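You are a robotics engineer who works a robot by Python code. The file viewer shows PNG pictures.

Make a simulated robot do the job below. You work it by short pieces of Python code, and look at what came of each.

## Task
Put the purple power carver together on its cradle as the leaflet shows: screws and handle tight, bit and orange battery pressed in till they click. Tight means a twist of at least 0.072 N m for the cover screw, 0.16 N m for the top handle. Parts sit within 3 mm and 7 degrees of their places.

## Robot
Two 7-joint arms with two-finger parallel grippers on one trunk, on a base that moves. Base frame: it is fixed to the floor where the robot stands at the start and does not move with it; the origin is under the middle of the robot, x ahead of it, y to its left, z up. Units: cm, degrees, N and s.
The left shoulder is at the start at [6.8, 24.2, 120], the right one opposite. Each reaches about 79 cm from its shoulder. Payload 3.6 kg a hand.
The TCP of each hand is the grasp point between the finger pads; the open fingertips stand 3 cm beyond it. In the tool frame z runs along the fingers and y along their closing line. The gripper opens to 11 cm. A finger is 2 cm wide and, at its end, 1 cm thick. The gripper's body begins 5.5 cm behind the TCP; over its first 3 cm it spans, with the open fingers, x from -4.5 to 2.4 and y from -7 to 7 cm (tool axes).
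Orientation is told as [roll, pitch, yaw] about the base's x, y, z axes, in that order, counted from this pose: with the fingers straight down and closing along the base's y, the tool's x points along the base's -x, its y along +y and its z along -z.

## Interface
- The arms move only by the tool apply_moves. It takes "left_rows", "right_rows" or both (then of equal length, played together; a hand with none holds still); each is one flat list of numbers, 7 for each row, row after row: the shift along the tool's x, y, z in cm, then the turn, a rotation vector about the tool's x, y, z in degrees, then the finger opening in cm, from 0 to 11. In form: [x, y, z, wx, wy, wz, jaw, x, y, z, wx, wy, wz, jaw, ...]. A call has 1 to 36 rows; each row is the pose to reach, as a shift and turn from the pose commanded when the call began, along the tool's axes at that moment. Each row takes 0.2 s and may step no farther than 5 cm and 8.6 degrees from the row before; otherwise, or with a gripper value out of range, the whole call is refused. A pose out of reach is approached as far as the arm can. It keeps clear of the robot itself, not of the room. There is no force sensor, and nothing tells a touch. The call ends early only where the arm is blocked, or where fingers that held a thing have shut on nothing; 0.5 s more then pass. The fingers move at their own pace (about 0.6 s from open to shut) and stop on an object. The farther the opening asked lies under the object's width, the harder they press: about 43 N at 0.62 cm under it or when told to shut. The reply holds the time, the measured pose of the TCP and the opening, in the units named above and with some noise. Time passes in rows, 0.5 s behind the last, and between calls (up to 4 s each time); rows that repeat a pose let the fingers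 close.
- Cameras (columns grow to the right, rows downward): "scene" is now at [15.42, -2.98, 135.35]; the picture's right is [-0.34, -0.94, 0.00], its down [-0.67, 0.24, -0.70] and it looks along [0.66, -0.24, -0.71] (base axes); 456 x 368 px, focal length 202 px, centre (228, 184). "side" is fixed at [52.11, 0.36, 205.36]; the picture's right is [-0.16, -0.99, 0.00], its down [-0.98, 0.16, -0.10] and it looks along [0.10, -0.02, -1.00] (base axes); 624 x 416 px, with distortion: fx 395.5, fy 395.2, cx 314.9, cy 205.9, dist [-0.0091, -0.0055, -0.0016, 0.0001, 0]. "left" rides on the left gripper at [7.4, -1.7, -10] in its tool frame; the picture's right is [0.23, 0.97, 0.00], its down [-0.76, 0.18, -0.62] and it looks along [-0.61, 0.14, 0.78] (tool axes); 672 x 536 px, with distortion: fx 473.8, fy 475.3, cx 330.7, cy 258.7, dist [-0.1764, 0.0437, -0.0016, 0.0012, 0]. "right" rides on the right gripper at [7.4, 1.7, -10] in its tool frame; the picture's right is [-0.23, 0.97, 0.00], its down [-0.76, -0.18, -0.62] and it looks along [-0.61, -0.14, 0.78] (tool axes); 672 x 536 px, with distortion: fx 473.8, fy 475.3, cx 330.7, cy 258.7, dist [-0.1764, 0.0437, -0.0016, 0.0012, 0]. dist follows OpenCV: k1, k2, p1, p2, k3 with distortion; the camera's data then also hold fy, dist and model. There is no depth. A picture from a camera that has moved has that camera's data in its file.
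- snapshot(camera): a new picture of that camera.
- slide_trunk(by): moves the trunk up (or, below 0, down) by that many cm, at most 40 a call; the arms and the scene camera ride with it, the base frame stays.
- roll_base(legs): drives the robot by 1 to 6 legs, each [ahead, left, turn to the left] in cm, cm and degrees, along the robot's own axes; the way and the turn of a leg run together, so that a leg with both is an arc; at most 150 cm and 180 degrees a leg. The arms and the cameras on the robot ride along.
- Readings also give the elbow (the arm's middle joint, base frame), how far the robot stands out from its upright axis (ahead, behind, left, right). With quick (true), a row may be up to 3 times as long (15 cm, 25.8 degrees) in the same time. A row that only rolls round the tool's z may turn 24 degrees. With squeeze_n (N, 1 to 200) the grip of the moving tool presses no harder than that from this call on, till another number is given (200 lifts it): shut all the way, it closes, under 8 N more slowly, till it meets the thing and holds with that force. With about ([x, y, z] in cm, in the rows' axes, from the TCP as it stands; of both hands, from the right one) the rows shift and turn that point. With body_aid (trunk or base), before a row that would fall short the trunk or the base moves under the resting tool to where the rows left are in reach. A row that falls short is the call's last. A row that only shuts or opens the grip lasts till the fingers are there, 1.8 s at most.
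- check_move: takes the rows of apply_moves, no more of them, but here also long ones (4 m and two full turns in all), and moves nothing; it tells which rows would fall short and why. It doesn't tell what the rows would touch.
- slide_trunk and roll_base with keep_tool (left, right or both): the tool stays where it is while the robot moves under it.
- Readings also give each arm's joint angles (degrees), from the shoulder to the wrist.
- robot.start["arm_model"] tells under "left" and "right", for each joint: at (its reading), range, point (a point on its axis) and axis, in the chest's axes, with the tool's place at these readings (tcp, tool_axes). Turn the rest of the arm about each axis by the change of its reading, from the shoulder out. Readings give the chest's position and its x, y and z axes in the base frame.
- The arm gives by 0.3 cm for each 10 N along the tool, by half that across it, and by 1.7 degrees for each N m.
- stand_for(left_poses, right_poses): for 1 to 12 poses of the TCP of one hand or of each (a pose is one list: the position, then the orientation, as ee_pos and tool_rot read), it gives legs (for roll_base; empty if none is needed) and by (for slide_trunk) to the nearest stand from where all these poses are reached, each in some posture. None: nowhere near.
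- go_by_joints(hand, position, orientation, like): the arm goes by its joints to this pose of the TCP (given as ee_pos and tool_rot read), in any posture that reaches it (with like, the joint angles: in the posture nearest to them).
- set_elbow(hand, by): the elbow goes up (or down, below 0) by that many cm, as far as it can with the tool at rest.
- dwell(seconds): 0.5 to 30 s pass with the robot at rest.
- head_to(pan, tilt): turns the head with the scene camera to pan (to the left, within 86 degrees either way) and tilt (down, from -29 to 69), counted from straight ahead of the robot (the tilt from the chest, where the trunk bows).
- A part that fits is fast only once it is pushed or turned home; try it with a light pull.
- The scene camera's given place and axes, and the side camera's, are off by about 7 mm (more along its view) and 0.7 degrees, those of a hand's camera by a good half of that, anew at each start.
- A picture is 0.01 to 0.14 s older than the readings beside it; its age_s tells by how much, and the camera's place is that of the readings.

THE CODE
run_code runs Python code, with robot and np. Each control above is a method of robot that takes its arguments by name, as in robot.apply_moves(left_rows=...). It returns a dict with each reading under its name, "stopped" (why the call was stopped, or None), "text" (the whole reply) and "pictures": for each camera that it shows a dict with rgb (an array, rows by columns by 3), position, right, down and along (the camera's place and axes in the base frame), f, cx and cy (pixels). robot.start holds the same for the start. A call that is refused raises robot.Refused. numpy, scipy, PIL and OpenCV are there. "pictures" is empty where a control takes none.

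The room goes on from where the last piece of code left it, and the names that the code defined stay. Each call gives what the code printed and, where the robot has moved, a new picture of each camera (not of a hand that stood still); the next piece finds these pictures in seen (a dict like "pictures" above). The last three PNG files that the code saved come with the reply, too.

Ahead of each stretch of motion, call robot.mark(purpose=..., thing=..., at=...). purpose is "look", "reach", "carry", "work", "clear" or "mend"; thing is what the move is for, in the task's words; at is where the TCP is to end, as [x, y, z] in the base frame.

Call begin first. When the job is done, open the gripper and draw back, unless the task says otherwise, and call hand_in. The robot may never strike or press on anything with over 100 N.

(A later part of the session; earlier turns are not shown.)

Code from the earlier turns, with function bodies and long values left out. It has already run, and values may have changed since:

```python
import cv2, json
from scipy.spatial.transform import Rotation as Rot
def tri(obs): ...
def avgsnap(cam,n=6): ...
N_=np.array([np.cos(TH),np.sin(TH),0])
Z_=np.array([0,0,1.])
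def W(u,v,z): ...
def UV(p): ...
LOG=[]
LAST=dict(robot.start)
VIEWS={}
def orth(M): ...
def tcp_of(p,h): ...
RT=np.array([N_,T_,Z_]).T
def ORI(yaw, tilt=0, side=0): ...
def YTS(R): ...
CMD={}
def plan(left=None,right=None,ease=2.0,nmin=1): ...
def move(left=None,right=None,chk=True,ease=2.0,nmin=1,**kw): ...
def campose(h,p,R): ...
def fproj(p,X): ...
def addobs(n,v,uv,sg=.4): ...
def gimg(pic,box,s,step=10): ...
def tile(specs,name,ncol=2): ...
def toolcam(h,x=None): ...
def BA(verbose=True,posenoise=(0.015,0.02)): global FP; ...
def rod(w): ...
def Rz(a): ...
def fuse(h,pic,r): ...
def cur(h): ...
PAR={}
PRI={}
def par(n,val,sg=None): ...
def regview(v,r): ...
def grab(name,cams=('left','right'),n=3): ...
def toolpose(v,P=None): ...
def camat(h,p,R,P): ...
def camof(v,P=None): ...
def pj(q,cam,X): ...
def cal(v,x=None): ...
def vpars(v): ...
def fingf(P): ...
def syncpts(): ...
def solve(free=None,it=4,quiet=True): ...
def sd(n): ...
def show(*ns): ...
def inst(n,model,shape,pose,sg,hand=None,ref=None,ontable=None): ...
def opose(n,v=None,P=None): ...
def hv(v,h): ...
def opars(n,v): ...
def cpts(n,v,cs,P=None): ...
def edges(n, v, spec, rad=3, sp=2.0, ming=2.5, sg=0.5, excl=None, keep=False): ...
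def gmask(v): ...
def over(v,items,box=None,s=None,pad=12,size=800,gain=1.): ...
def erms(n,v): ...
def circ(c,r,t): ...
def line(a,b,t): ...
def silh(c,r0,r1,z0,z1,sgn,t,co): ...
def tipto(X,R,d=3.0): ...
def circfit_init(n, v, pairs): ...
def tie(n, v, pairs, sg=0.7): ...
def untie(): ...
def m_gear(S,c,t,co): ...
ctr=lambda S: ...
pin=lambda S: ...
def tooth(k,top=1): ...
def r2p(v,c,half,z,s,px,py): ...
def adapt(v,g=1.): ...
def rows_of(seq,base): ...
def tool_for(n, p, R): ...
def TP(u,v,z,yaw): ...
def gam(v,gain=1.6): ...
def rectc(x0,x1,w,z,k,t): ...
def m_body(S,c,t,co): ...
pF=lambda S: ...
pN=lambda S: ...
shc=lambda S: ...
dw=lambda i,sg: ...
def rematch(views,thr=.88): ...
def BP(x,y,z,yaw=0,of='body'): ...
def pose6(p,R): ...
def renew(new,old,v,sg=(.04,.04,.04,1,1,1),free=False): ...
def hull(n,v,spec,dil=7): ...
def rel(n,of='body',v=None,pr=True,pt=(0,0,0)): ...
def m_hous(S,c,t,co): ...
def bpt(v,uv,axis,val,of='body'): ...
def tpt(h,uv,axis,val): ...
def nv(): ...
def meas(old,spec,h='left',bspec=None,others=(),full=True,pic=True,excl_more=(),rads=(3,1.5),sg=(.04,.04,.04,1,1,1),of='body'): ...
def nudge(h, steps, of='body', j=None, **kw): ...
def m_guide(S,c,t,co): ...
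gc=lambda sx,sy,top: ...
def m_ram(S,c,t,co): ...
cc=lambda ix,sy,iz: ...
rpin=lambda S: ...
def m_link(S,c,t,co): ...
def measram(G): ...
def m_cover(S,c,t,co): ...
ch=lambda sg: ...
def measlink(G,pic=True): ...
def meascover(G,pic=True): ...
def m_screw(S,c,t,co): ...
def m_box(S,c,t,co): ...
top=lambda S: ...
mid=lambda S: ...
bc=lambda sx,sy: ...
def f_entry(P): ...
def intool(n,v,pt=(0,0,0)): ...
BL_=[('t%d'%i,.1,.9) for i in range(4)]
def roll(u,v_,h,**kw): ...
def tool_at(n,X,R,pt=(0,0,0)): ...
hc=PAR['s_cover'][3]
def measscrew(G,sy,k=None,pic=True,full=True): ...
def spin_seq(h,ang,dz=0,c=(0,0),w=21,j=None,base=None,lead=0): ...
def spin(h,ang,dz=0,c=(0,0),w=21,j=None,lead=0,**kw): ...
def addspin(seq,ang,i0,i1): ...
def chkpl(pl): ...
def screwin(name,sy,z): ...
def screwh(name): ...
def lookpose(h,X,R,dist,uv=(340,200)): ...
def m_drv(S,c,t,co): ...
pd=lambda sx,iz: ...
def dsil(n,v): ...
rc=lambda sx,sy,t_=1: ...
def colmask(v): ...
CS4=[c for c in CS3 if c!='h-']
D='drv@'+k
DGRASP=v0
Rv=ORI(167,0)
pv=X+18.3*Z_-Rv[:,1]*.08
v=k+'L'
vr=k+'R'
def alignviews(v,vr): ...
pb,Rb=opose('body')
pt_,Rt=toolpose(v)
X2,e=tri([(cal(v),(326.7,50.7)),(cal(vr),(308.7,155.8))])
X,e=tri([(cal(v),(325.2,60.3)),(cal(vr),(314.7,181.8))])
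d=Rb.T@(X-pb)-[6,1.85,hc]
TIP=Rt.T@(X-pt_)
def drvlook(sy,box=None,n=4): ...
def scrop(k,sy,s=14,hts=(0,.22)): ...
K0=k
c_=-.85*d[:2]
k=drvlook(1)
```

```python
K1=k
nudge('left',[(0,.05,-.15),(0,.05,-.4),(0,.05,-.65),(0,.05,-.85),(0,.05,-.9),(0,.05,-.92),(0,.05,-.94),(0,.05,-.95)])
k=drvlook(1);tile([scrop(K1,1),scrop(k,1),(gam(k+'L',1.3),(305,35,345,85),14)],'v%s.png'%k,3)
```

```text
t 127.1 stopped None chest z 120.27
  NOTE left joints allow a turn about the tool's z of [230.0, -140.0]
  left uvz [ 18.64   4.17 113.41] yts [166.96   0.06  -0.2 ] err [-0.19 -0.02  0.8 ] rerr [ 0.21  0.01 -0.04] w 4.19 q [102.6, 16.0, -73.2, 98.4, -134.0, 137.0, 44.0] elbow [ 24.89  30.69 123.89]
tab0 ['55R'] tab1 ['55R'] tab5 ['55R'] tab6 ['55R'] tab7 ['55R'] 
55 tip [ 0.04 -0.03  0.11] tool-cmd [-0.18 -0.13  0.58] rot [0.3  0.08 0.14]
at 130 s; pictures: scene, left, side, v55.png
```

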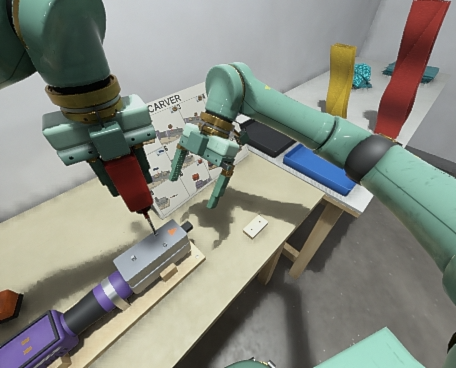

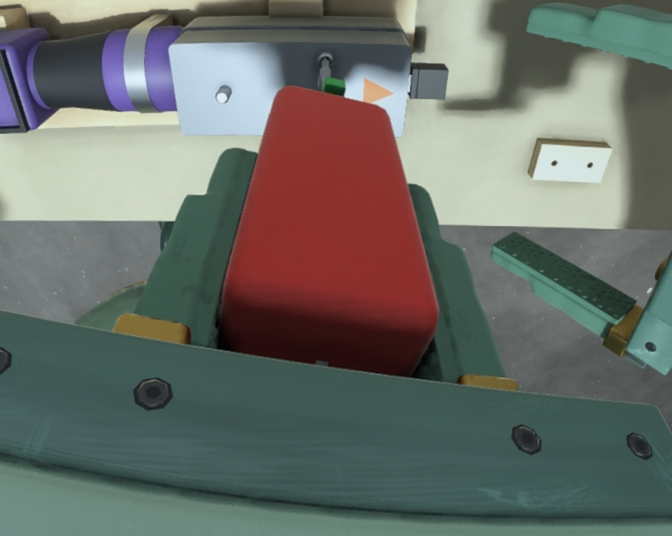

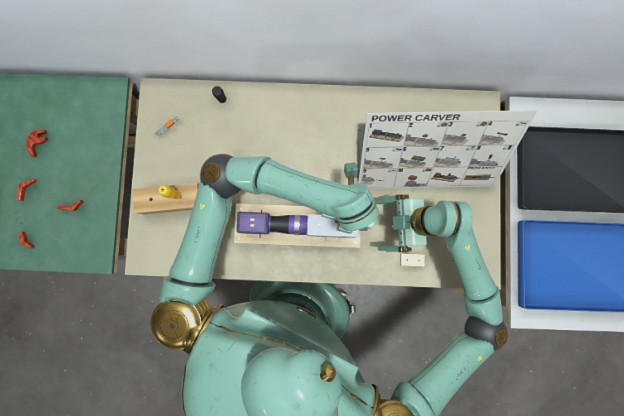

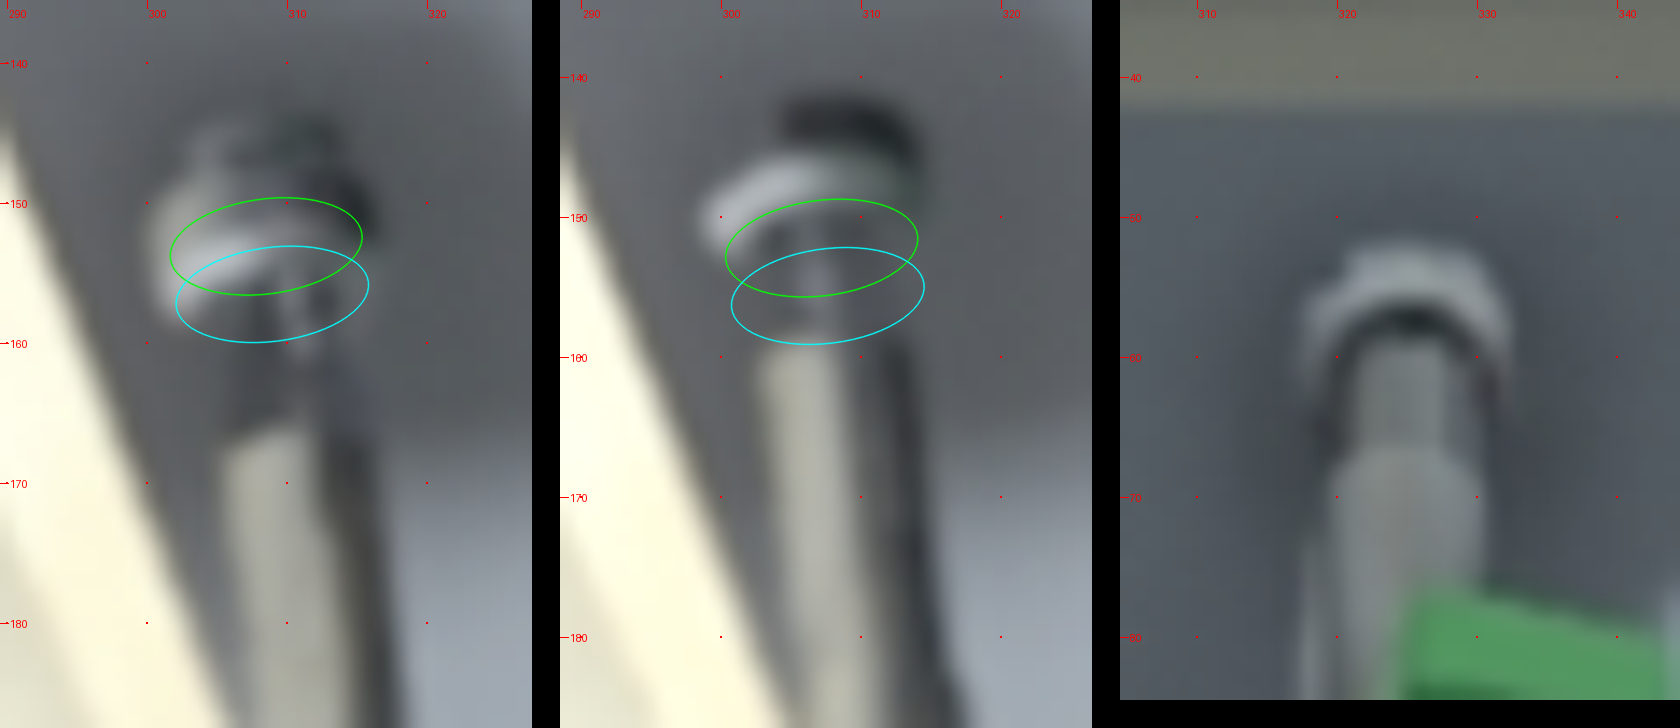

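```python
K2=k
for v_ in(k+'L',): PRI['dv_'+v_][1][:]=[.15,.15,.15,.2,.2,.2]
alignviews(k+'L',k+'R');pt_,Rt=toolpose(k+'L');print(np.round(RT.T@np.degrees(Rot.from_matrix(Rt@CMD['left'][1].T).as_rotvec()),3))
for kk in(K0,K1,K2): print(kk,YTS(tcp_of(VIEWS[kk+'L'],'left')[1]))
q=avgsnap('right',4);print('change since',np.abs(q['rgb'][135:200,295:325].astype(float)-VIEWS[K2+'R']['rgb'][135:200,295:325]).mean())
robot.mark(purpose='carry',thing='red powered screwdriver to the near cover screw',at=list(CMD['left'][0]-3.7*N_+1*Z_))
p0=CMD['left'][0];Rb=opose('body')[1];p1=p0+Rb@np.array([0,-3.68,1.45])
move(left=[dict(p=p0+1.5*Z_,v=1.,b=0),dict(p=p0+2.3*Z_,v=1.5,b=.7),dict(p=p1+.8*Z_,v=1.8,b=.7),dict(p=p1,v=.8)])
k=drvlook(-1);tile([scrop(k,1),scrop(k,-1),(gam(k+'L',1.3),(305,35,345,85),14)],'v%s.png'%k,3)
```

```text
tab0 ['55R'] tab1 ['55R'] tab5 ['55R'] tab6 ['55R'] tab7 ['55R'] 
[0.5  0.41 0.19]
53 [166.89   0.33   0.09]
54 [166.84   0.39   0.2 ]
55 [167.24   0.13  -0.19]
change since 8.339145299145299
check 7 rows: every row is in reach
t 131.6 stopped None chest z 120.22
  NOTE left joints allow a turn about the tool's z of [230.0, -140.0]
  left uvz [ 15.06   3.98 114.12] yts [166.9    0.19   0.13] err [-0.09 -0.19  0.06] rerr [-0.08  0.22 -0.1 ] w 4.19 q [103.6, 13.9, -72.2, 103.0, -131.0, 136.6, 51.5] elbow [ 24.7   30.03 124.53]
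tab0 ['56R'] tab1 ['56R'] tab2 ['56R'] tab3 ['56R'] tab4 ['56R'] tab5 ['56R'] tab6 ['56R'] tab7 ['56R'] 
56 tip [ 0.22 -0.04  1.01] tool-cmd [-0.17 -0.23  0.04] rot [ 0.03  0.2  -0.07]
at 132 s; pictures: scene, left, side, v56.png
```

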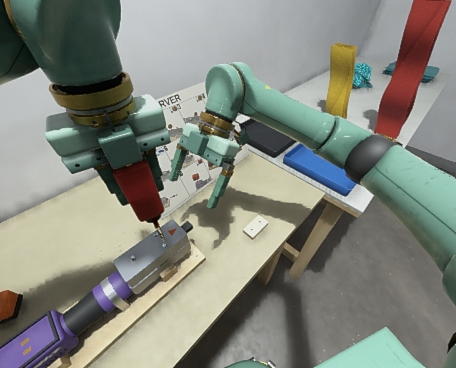

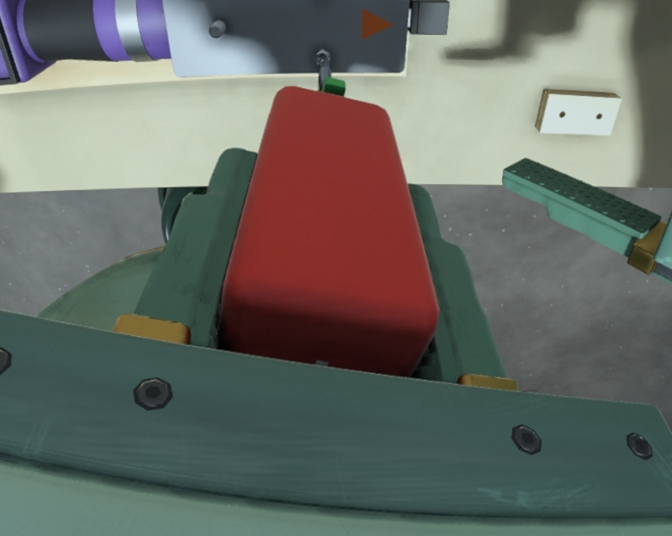

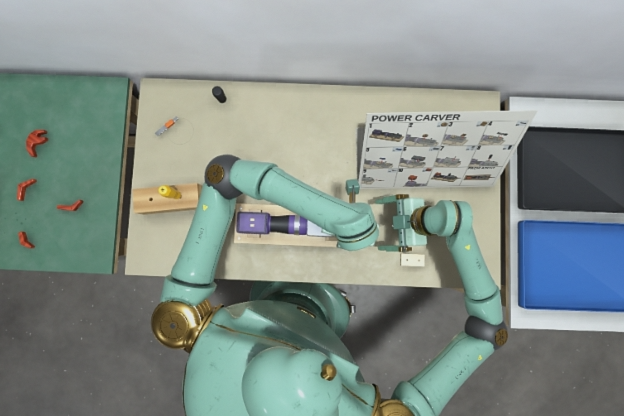

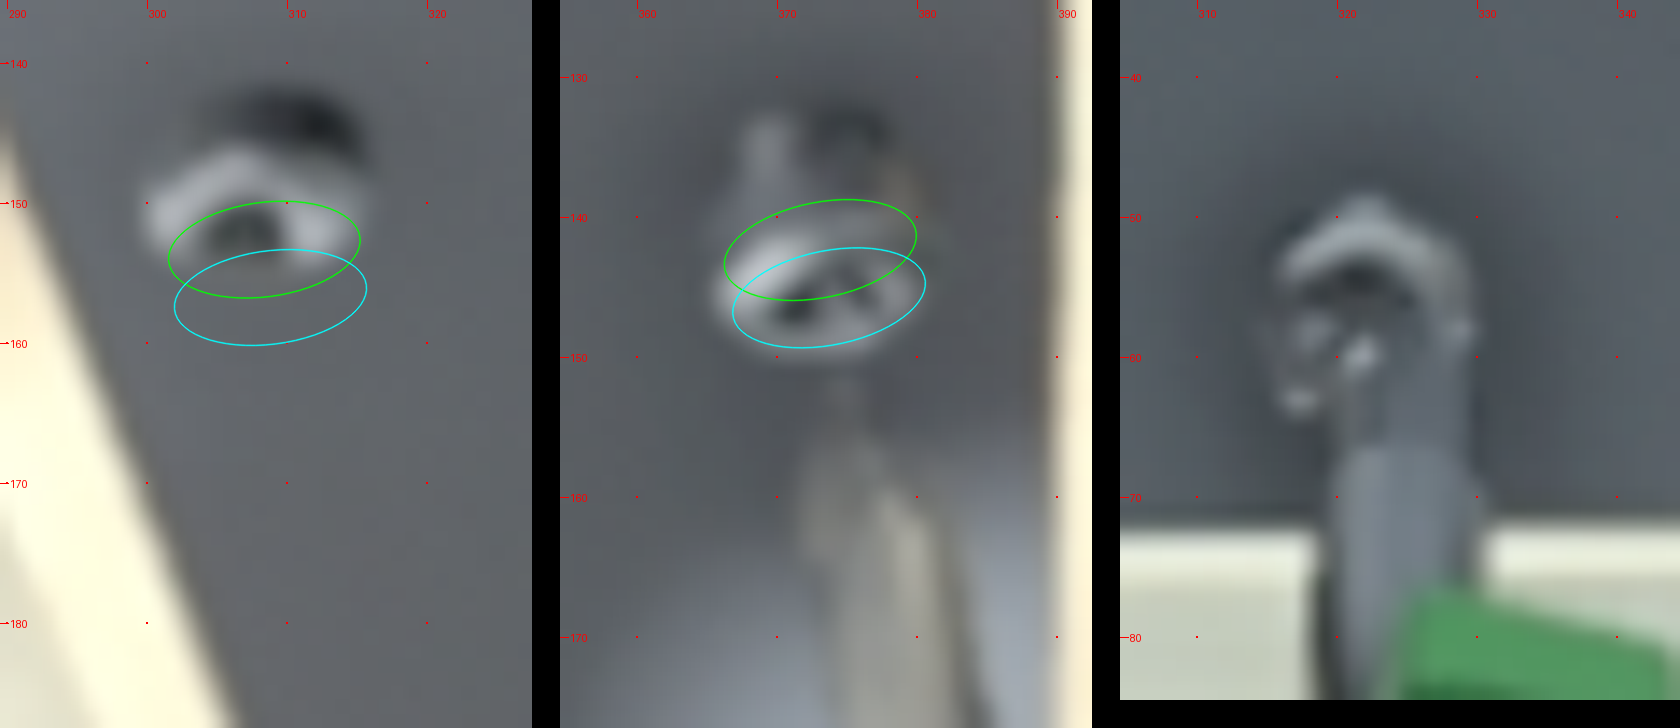

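```python
K3=k
robot.mark(purpose='work',thing='near cover screw',at=list(CMD['left'][0]-1.5*Z_))
nudge('left',[(-.12,.03,-.05),(-.18,.04,-.2),(-.18,.04,-.45),(-.18,.04,-.75),(-.18,.04,-1.05),(-.18,.04,-1.3)]+[(-.18,.04,-1.35-.02*i) for i in range(14)])
ims=[]
for i in range(6):
    p=robot.snapshot(camera='right')['pictures']['right'];ims.append(gimg((255*(p['rgb']/255.)**(1/1.4)).astype(np.uint8),(355,122,395,185),7));pL=robot.snapshot(camera='left')['pictures']['left'];t_,R_=tcp_of(pL,'left');print(UV(t_),YTS(R_))
tile(ims,'y1.png',6)
k=drvlook(-1);tile([scrop(k,1),scrop(k,-1),(gam(k+'L',1.3),(305,35,345,85),14)],'v%s.png'%k,3)
```

```text
t 135.7 stopped None chest z 120.28
  NOTE left joints allow a turn about the tool's z of [230.0, -140.0]
  left uvz [ 15.11   4.17 113.16] yts [168.31   0.44   0.3 ] err [-0.09 -0.18  0.71] rerr [-0.2   0.49  1.31] w 4.19 q [102.1, 14.6, -72.3, 104.0, -131.5, 135.8, 53.3] elbow [ 24.83  30.1  123.  ]
[ 15.11   4.15 113.16] [168.39   0.47   0.31]
[ 15.11   4.15 113.16] [168.39   0.47   0.31]
[ 15.11   4.15 113.16] [168.39   0.47   0.31]
[ 15.11   4.15 113.16] [168.39   0.47   0.31]
[ 15.11   4.15 113.16] [168.39   0.47   0.31]
[ 15.11   4.15 113.16] [168.39   0.47   0.31]
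tab0 ['57R'] tab1 ['57R'] tab2 ['57R'] tab3 ['57R'] tab4 ['57R'] tab5 ['57R'] tab6 ['57R'] tab7 ['57R'] 
57 tip [ 0.04 -0.05  0.03] tool-cmd [-0.14 -0.19  0.67] rot [-0.09  0.46  1.38]
at 136 s; pictures: scene, left, side, y1.png, v57.png
```

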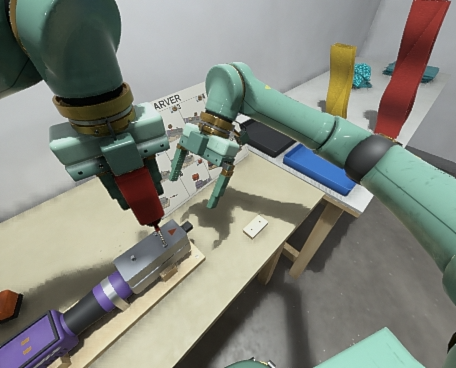

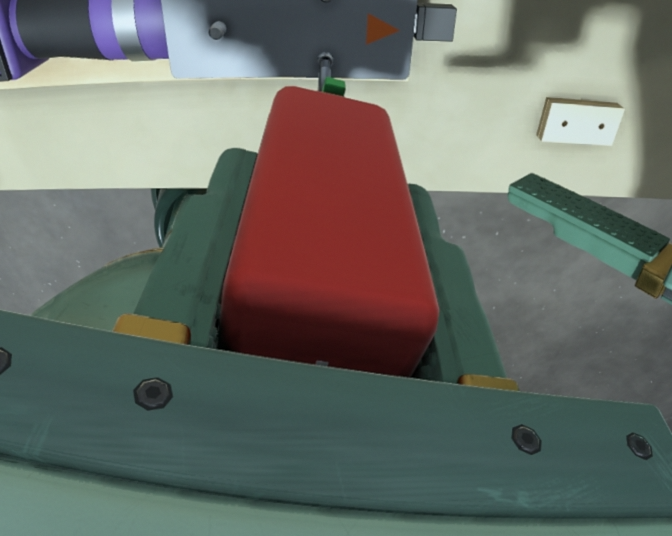

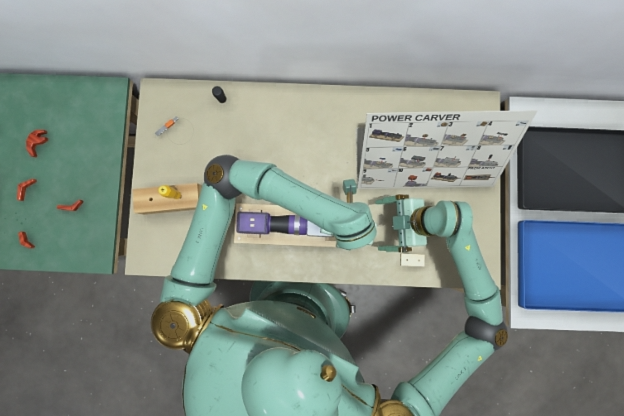

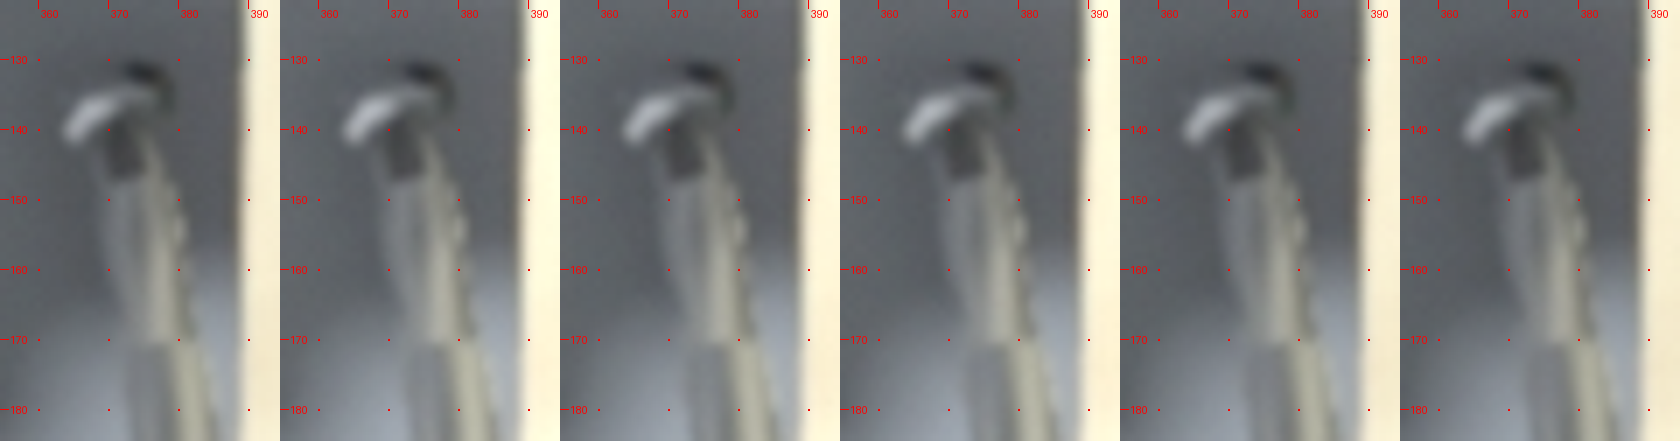

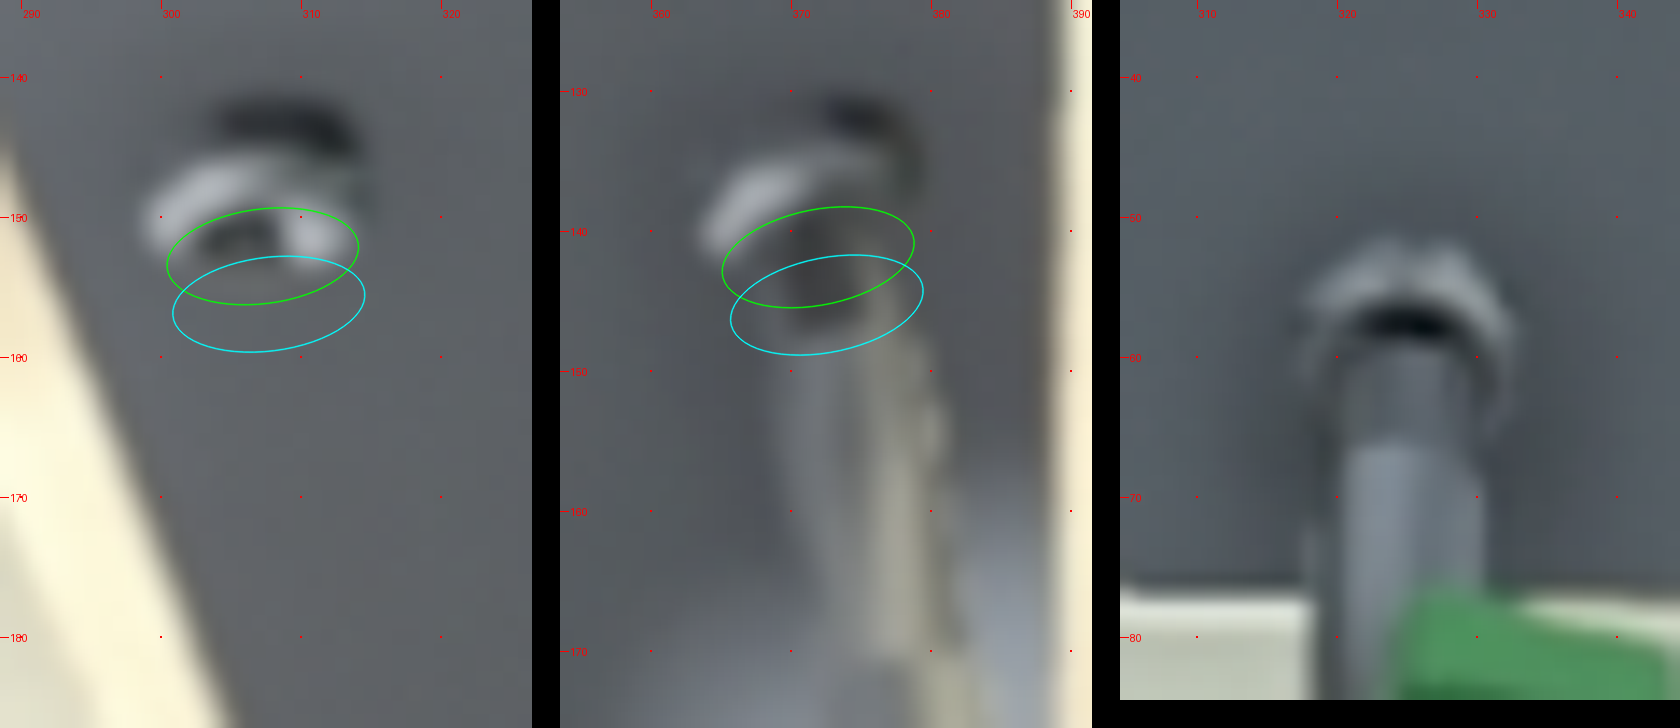

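```python
import inspect
k=nv();grab(k,('left','right','scene','side'));print(k)
tile([VIEWS[k+c]['rgb'].astype(np.uint8) for c in('L','R','scene','side')],'s58.png')
```

```text
58
at 136 s; pictures: s58.png
```

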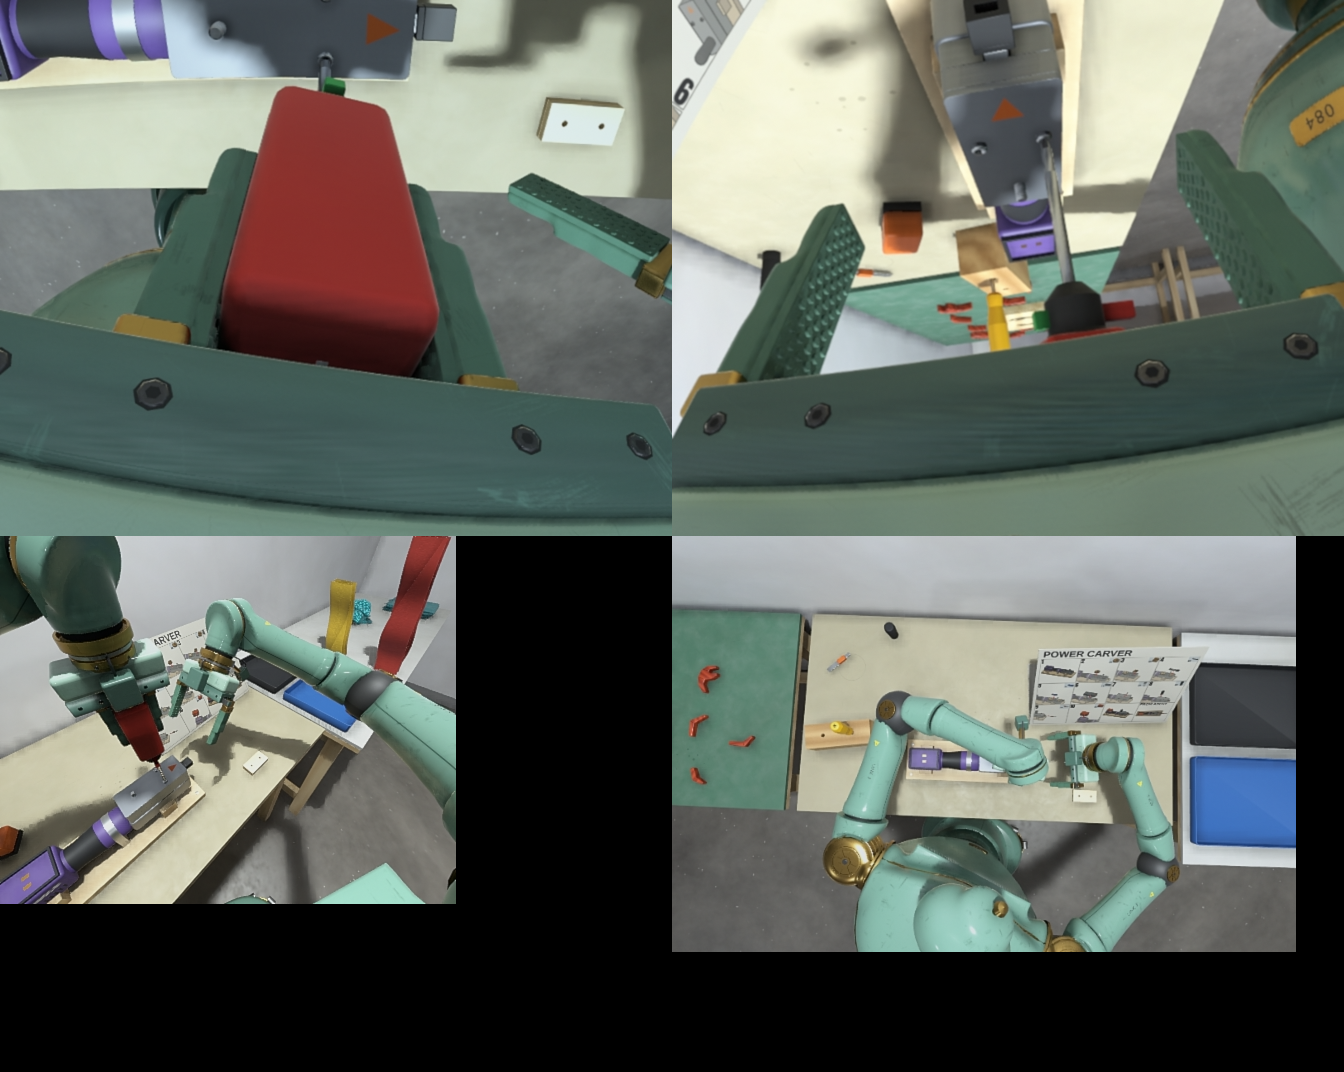

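```python
for v in ['52L','53L','54L','55L','56L','57L','58L']:
    if v in VIEWS:
        q=VIEWS[v];p,R=toolpose(v);pc,Rc=q['cmd']
        print(v,np.round(UV(p),2),np.round(YTS(R),2),'dp',np.round(Rc.T@(p-pc),2),'dR',np.round(Rot.from_matrix(Rc.T@R).as_rotvec(degrees=True),2))
print(D if isinstance(D,str) else type(D))
```

```text
52L [ 22.    59.5  111.92] [-171.57   -0.12   -0.07] dp [-0.02 -0.11 -0.01] dR [ 0.08 -0.27 -0.01]
53L [ 18.65   4.27 115.29] [166.95   0.36   0.07] dp [-0.03 -0.01 -0.03] dR [-0.07 -0.36  0.05]
54L [ 18.7    4.19 113.56] [166.96   0.33   0.06] dp [-0.08  0.02  0.01] dR [-0.06 -0.33  0.04]
55L [ 18.76   3.99 113.16] [167.2    0.51  -0.4 ] dp [-0.03  0.22 -0.54] dR [ 0.4  -0.51 -0.19]
56L [ 14.98   3.94 114.1 ] [166.94   0.2    0.02] dp [-0.12  0.26 -0.04] dR [-0.02 -0.2   0.06]
57L [ 15.06   4.16 113.12] [168.38   0.43   0.19] dp [-0.09  0.22 -0.67] dR [-0.19 -0.43 -1.38]
58L [ 15.11   4.17 113.16] [168.31   0.44   0.3 ] dp [-0.05  0.2  -0.71] dR [-0.31 -0.43 -1.31]
drv@51
at 136 s; pictures: none, as the robot has not moved
```

```python
for r in LOG[-12:]:
    print(r['t'],np.round(UV(r['left_ee_pos']),2) if 'left_ee_pos' in r else None,r.get('left_tool_rot'),r.get('left_joint angles'))
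for v in ['54L','55L','55R','56L','57L','58L']:
    print(v,{k:VIEWS[v][k] for k in VIEWS[v] if k in('t','age_s','time')})
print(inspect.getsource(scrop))
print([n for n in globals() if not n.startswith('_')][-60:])
```

```text
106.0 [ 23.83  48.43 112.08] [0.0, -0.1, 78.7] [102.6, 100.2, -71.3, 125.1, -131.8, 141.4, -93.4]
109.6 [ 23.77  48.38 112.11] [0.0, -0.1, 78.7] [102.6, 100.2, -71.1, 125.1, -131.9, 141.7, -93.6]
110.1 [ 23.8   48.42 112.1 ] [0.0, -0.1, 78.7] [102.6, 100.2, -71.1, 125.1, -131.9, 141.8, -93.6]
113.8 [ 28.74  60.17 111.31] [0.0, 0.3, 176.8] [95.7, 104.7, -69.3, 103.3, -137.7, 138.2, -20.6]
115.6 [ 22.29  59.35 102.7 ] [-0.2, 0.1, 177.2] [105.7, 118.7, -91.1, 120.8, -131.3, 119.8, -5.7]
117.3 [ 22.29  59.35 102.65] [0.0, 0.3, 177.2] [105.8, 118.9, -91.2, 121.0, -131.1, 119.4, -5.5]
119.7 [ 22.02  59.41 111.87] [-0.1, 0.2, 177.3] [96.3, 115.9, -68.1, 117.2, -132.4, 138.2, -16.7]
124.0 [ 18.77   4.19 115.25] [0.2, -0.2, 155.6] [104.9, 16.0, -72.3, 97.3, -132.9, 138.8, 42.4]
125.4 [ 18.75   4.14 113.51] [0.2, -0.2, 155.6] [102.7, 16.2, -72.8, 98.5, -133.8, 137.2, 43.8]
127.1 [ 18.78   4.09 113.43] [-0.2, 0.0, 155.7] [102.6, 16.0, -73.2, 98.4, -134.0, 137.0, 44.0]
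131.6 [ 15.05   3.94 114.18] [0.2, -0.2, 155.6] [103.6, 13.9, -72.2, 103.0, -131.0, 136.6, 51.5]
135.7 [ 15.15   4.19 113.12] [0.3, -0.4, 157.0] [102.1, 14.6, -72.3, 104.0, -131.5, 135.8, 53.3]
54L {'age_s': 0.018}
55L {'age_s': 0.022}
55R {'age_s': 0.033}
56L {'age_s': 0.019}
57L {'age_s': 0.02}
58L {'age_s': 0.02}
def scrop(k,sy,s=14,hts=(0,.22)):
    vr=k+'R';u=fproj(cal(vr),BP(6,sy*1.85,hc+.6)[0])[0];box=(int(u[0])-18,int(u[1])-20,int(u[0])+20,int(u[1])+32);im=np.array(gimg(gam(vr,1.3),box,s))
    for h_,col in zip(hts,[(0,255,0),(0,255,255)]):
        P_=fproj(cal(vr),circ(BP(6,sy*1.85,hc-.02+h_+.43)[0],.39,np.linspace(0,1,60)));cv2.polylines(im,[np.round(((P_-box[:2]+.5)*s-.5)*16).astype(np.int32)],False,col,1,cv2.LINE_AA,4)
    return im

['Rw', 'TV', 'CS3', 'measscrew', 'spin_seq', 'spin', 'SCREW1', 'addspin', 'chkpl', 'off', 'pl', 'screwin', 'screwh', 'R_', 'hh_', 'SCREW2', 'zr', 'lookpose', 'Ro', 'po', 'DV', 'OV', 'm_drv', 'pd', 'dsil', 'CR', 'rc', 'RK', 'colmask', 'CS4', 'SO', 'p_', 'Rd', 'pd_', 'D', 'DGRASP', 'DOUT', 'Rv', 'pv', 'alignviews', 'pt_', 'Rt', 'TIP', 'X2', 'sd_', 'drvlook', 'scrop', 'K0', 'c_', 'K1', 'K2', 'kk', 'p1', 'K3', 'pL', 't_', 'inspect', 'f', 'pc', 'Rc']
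at 136 s; pictures: none, as the robot has not moved
```

```python
HOLE=BP(4.25,0.03,6.96,of='rack')[0];print(UV(HOLE),UV(DGRASP[0]) if not isinstance(DGRASP,str) else UV(toolpose(DGRASP)[0]))
pg,Rg=toolpose('51L');print('orig grasp',UV(pg),YTS(Rg),'axis at hole height',UV(pg+Rg@np.array(TIP)*((pg[2]-HOLE[2])/18.17)))
Rr=ORI(188.4,0);pe=HOLE+Z_*(18.17+1.3)
robot.mark(purpose='carry',thing='power driver back to its rack',at=[float(x) for x in HOLE+Z_*11.8])
p0=CMD['left'][0]
wp=[dict(p=p0+Z_*1.6,v=.8,b=.1),dict(p=p0+Z_*5,v=2.5,b=2),dict(p=W(31.5,43,117),R=ORI(180,0),b=6),dict(p=W(31.5,57.5,114),R=Rr,b=5),dict(p=pe+Z_*1.2,v=3,b=1),dict(p=pe,v=1.2)]
r=move(left=wp)
k=nv();grab(k,('left','right'),n=4);print(k)
```

```text
[22.22 59.38 90.97] [ 22.18  59.36 102.74]
orig grasp [ 22.18  59.36 102.74] [-171.56   -0.33   -0.01] axis at hole height [22.24 59.36 90.97]
check 23 rows: every row is in reach
t: 137.2
left_ee_pos: [54.71, -6.63, 113.24]
left_tool_rot: [-0.3, -1.9, 156.7]
left_width: 4.19
left_joint angles: [102.7, 14.6, -72.7, 103.1, -129.6, 135.7, 52.8]
left_elbow: [69.12, 17.23, 123.42]
right_ee_pos: [54.7, -18.19, 104.57]
right_tool_rot: [0.2, -35.9, 83.4]
right_width: 10.78
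right_joint angles: [76.3, 30.7, -58.7, 93.6, -113.3, 113.2, 84.5]
right_elbow: [26.54, -35.4, 111.08]
left joints allow a turn about the tool's z of: [230.0, -140.0]
trunk travel left (down, up): [-31.4, 44.9]
robot x, y, heading: [21.63, 15.43, -35.7]
stands out: [56.9, 31.3, 35.3, 45.7]
chest position: [25.59, 12.1, 120.11]
chest axes: [[0.8038, -0.5793, -0.1354], [0.5847, 0.8112, 0.0002], [0.1097, -0.0793, 0.9908]]
head pan, tilt: [-20.0, 45.2]
stopped in row 5 (left hand): the arm was blocked; the commanded pose is now the measured one
t 137.2 stopped stopped in row 5 (left hand): the arm was blocked; the commanded pose is now the measured one chest z 120.11
  NOTE left joints allow a turn about the tool's z of [230.0, -140.0]
  NOTE stopped in row 5 (left hand) the arm was blocked; the commanded pose is now the measured one
  left uvz [ 15.12   4.27 113.28] yts [167.96   1.96  -0.33] err [ -7.11 -55.11   2.84] rerr [  0.39   1.96 -20.45] w 4.19 q [102.7, 14.6, -72.7, 103.1, -129.6, 135.7, 52.8] elbow [ 24.6   30.44 123.42]
59
at 137 s; pictures: scene, side
```

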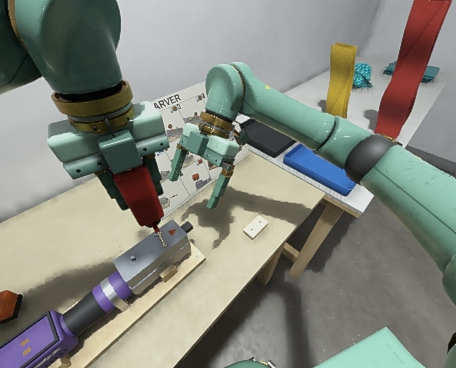

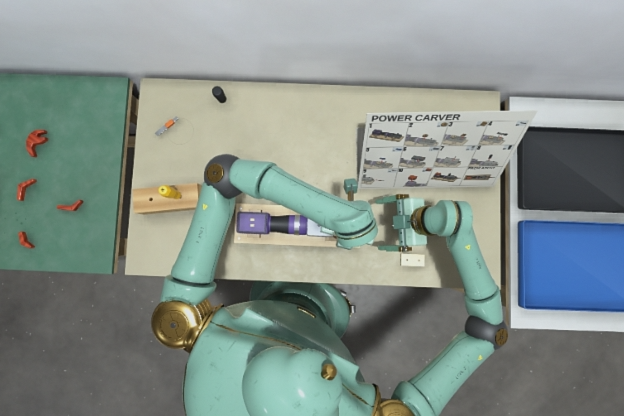

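```python
tile([('58L',(160,0,480,200),3),('59L',(160,0,480,200),3),('58R',(220,20,480,340),3),('59R',(220,20,480,340),3)],'s59.png')
for v in('58L','59L'):
    p,R=toolpose(v);pb,Rb=opose('body');print(v,UV(p),YTS(R),'tip',Rb.T@(p+R@np.array(TIP)-pb)-[6,-1.85,hc])
print([np.round(UV(s[0]),2) for s in plan(left=wp)['left'][:7]])
```

```text
58L [ 15.11   4.17 113.16] [168.31   0.44   0.3 ] tip [ 0.07 -0.01  0.07]
59L [ 15.12   4.27 113.28] [167.96   1.96  -0.33] tip [-0.33 -0.43  0.2 ]
[array([ 15.14,   4.29, 113.47]), array([ 15.19,   4.35, 114.05]), array([ 15.24,   4.45, 116.45]), array([ 16.48,   7.39, 117.42]), array([ 18.06,  11.14, 117.37]), array([ 19.64,  14.89, 117.33]), array([ 21.22,  18.63, 117.28])]
at 137 s; pictures: s59.png
```

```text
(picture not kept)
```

```python
for v in ['53L','54L','55L','56L','57L','58L','59L']:
    p,R=tcp_of(VIEWS[v],'left');print(v,np.round(UV(p),2),np.round(YTS(R),2),'cmd',np.round(UV(VIEWS[v]['cmd'][0]),2))
for k_ in('58','59'): alignviews(k_+'L',k_+'R')
tile([scrop(k_,sy,10) for sy in(1,-1) for k_ in('53','55','56','58','59')],'s59b.png',5)
```

```text
53L [ 18.72   4.28 115.34] [166.89   0.33   0.09] cmd [ 18.68   4.26 115.26]
54L [ 18.66   4.24 113.8 ] [166.84   0.39   0.2 ] cmd [ 18.79   4.19 113.56]
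55L [ 18.69   4.17 113.23] [167.24   0.13  -0.19] cmd [ 18.84   4.19 112.61]
56L [ 15.12   3.99 114.08] [166.92   0.18   0.09] cmd [ 15.16   4.17 114.06]
57L [ 15.11   4.15 113.16] [168.39   0.47   0.31] cmd [ 15.2    4.35 112.45]
58L [ 15.11   4.15 113.16] [168.39   0.47   0.31] cmd [ 15.2    4.35 112.45]
59L [ 15.06   4.34 113.36] [167.9    2.01  -0.38] cmd [ 15.12   4.27 113.28]
tab0 ['58R'] tab1 ['58R'] tab2 ['58R'] tab3 ['58R'] tab4 ['58R'] tab5 ['58R'] tab6 ['58R'] tab7 ['58R'] 
tab0 ['59R'] tab1 ['59R'] tab2 ['59R'] tab4 ['59R'] tab5 ['59R'] tab6 ['59R'] tab7 ['59R']
at 137 s; pictures: s59b.png
```

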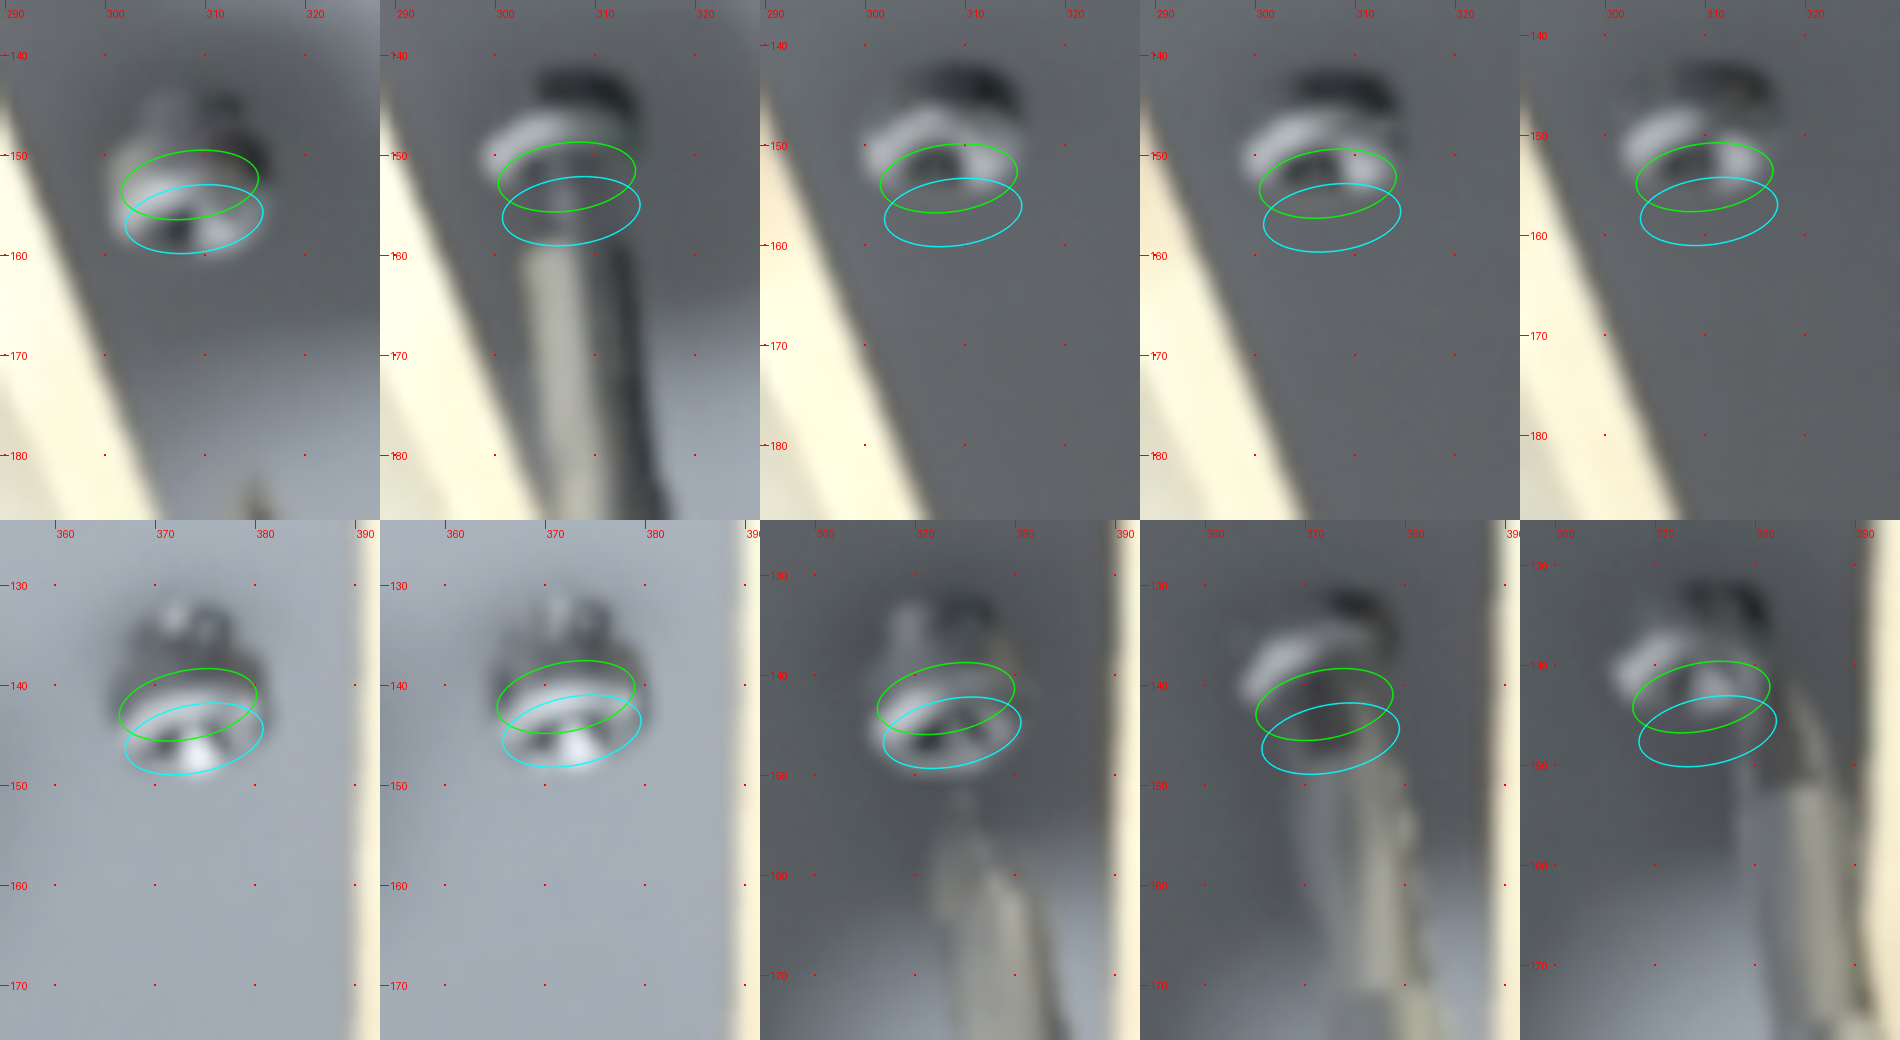

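```python
for v in ['55L','55R','56L','57L','57R']:
    print(v,{k:x for k,x in VIEWS[v]['r'].items() if k in('t','left_ee_pos','left_tool_rot','left_joint angles')}, list(VIEWS[v]['r'].keys())[:6])
print(K0,K1,K2,K3, type(kk))
import os
for d,_,fs in os.walk('/workdir/runs/start0'):
    fs=sorted(fs,key=lambda f:os.path.getmtime(os.path.join(d,f)));print(d,len(fs),fs[-40:])
```

```text
55L {} ['stopped', 'taken']
55R {} ['stopped', 'taken']
56L {} ['stopped', 'taken']
57L {} ['stopped', 'taken']
57R {} ['stopped', 'taken']
53 54 55 56 <class 'str'>
/workdir/runs/start0 36 ['now.json', 'printed.txt', 'c.png', 'b.png', 'a.png', 'v28.png', 'w.png', 'w2.png', 'w3.png', 'w4.png', 'w5.png', 'v36.png', 'v37.png', 'v38.png', 'v41.png', 'v42.png', 'w6.png', 'w7.png', 'v46.png', 'v49.png', 'w8.png', 'w9.png', 'x1.png', 'x2.png', 'x3.png', 'x4.png', 'v54.png', 'v55.png', 'v56.png', 'y1.png', 'v57.png', 's58.png', 's59.png', 's59b.png', '.new', '.mark']
/workdir/runs/start0/.link 1307 ['out97', 'in98', 'call523', 'call524', 'call525', 'call526', 'call527', 'call528', 'call529', 'call530', 'call531', 'call532', 'call533', 'call534', 'out98', 'in99', 'out99', 'in100', 'out100', 'in101', 'call535', 'call536', 'call537', 'call538', 'call539', 'call540', 'call541', 'call542', 'call543', 'call544', 'call545', 'call546', 'call547', 'out101', 'in102', 'out102', 'in103', 'out103', 'in104', 'out']
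/workdir/runs/start0/.shown 170 ['071_0.png', '071_0.jpg', '072_0.png', '072_0.jpg', '075_0.png', '075_0.jpg', '076_0.png', '076_0.jpg', '077_1.png', '077_1.jpg', '077_0.png', '077_0.jpg', '080_0.png', '080_0.jpg', '082_0.png', '082_0.jpg', '086_0.png', '086_0.jpg', '089_0.png', '089_0.jpg', '090_0.png', '090_0.jpg', '091_0.png', '091_0.jpg', '092_0.png', '092_0.jpg', '093_0.png', '093_0.jpg', '094_0.png', '094_0.jpg', '095_1.png', '095_1.jpg', '095_0.png', '095_0.jpg', '098_0.png', '098_0.jpg', '102_0.png', '102_0.jpg', '103_0.png', '103_0.jpg']
/workdir/runs/start0/pics 1284 ['225_left.png', '286_right.json', '436_right.json', '282_side.png', '539_left.png', '529_right.png', '463_right.png', '476_left.png', '001_scene.json', '358_scene.json', '125_left.png', '447_right.png', '448_right.png', '094_left.json', '025_right.png', '046_right.json', '268_left.png', '000_right.json', '203_left.png', '482_right.png', '000_side.png', '416_right.json', '398_right.json', '225_left.json', '393_side.json', '576_left.json', '530_right.png', '134_left.json', '274_left.png', '182_side.png', '374_right.png', '031_right.json', '505_right.json', '012_scene.json', '544_right.json', '453_scene.json', '084_left.png', '344_right.json', '501_left.png', '439_right.json']
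at 137 s; pictures: none, as the robot has not moved
```

```python
import json,glob
fs=sorted(glob.glob('/workdir/runs/start0/pics/*_left.json'))[-34:]
print(json.load(open(fs[-1])))
for f_ in fs:
    j=json.load(open(f_))
    try:
        q={k:np.array(j[k]) for k in('position','right','down','along')}
        p,R=tcp_of(q,'left');print(os.path.basename(f_),j.get('t'),np.round(UV(p),2),np.round(YTS(R),2))
    except Exception as e: print(f_,e);break
```

```text
{'position': [62.42, -8.05, 123.13], 'right': [-0.1781, -0.9839, -0.0145], 'down': [-0.7512, 0.1265, 0.6478], 'along': [-0.6355, 0.1263, -0.7617], 'f': 473.8, 'cx': 330.7, 'cy': 258.7, 'fy': 475.3, 'dist': [-0.1764, 0.0437, -0.0016, 0.0012, 0], 'model': 'radial', 'age_s': 0.043}
508_left.json None [ 18.53   4.24 113.39] [166.91   0.11  -0.21]
509_left.json None [ 18.73   4.17 113.25] [166.94   0.06  -0.24]
510_left.json None [ 18.7    4.26 113.23] [166.96   0.15  -0.19]
511_left.json None [ 18.67   4.16 113.22] [167.09   0.13  -0.21]
512_left.json None [ 18.63   4.09 113.21] [167.99   0.16  -0.14]
517_left.json None [ 18.72   4.17 113.09] [168.3    0.18  -0.11]
524_left.json None [ 15.12   3.99 114.08] [166.92   0.18   0.09]
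525_left.json None [ 15.12   3.99 114.08] [166.92   0.18   0.09]
526_left.json None [ 15.12   3.99 114.08] [166.92   0.18   0.09]
527_left.json None [ 15.12   3.99 114.08] [166.92   0.18   0.09]
528_left.json None [ 15.12   3.99 114.08] [166.92   0.18   0.09]
533_left.json None [ 15.12   3.99 114.08] [166.92   0.18   0.09]
535_left.json None [ 15.11   4.15 113.16] [168.39   0.47   0.31]
537_left.json None [ 15.11   4.15 113.16] [168.39   0.47   0.31]
539_left.json None [ 15.11   4.15 113.16] [168.39   0.47   0.31]
541_left.json None [ 15.11   4.15 113.16] [168.39   0.47   0.31]
543_left.json None [ 15.11   4.15 113.16] [168.39   0.47   0.31]
545_left.json None [ 15.11   4.15 113.16] [168.39   0.47   0.31]
547_left.json None [ 15.11   4.15 113.16] [168.39   0.47   0.31]
548_left.json None [ 15.11   4.15 113.16] [168.39   0.47   0.31]
549_left.json None [ 15.11   4.15 113.16] [168.39   0.47   0.31]
550_left.json None [ 15.11   4.15 113.16] [168.39   0.47   0.31]
551_left.json None [ 15.11   4.15 113.16] [168.39   0.47   0.31]
556_left.json None [ 15.11   4.15 113.16] [168.39   0.47   0.31]
557_left.json None [ 15.11   4.15 113.16] [168.39   0.47   0.31]
558_left.json None [ 15.11   4.15 113.16] [168.39   0.47   0.31]
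559_left.json None [ 15.11   4.15 113.16] [168.39   0.47   0.31]
571_left.json None [ 15.06   4.34 113.36] [167.9    2.01  -0.38]
572_left.json None [ 15.06   4.34 113.36] [167.9    2.01  -0.38]
573_left.json None [ 15.06   4.34 113.36] [167.9    2.01  -0.38]
574_left.json None [ 15.06   4.34 113.36] [167.9    2.01  -0.38]
575_left.json None [ 15.06   4.34 113.36] [167.9    2.01  -0.38]
576_left.json None [ 15.06   4.34 113.36] [167.9    2.01  -0.38]
581_left.json None [ 15.06   4.34 113.36] [167.9    2.01  -0.38]
at 137 s; pictures: none, as the robot has not moved
```

```python
p0=CMD['left'][0]
robot.mark(purpose='mend',thing='power driver, lifted off after its tip stuck in the screw',at=[float(x) for x in p0+Z_*1.2])
r=move(left=[dict(p=p0+Z_*1.2,v=.7)],chk=False)
rose=LAST['left_ee_pos'][2]-p0[2];print('rose',rose)
if rose>.9 and not r['stopped']:
    robot.mark(purpose='carry',thing='power driver back to its rack',at=[float(x) for x in HOLE+Z_*11.8])
    wp=[dict(p=p0+Z_*4.5,v=2.5,b=1.5),dict(p=W(31.5,43,117),R=ORI(180,0),b=6),dict(p=W(31.5,57.5,114),R=Rr,b=5),dict(p=pe+Z_*1.2,v=3,b=1),dict(p=pe,v=1.2)]
    r=move(left=wp)
k=nv();grab(k,('left','right'),n=4);print(k)
```

```text
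t 138.3 stopped None chest z 120.16
  NOTE left joints allow a turn about the tool's z of [230.0, -140.0]
  left uvz [ 15.1    4.24 114.49] yts [167.83   0.87   0.1 ] err [-0.01 -0.03  0.01] rerr [-0.64 -0.97 -0.11] w 4.19 q [104.4, 14.3, -72.4, 102.6, -129.3, 136.1, 52.4] elbow [ 24.04  30.09 124.39]
rose 1.2405771021154806
check 21 rows: every row is in reach
t 142.9 stopped None chest z 120.01
  NOTE left joints allow a turn about the tool's z of [170.0, -210.0]
  left uvz [ 22.43  59.2  109.86] yts [-171.6    -0.87    0.96] err [ 0.21 -0.18 -0.58] rerr [-0.82 -1.   -0.01] w 4.19 q [103.5, 116.0, -75.4, 118.1, -134.1, 136.7, -15.7] elbow [ -3.18  69.37 119.14]
60
at 143 s; pictures: scene, left, side
```

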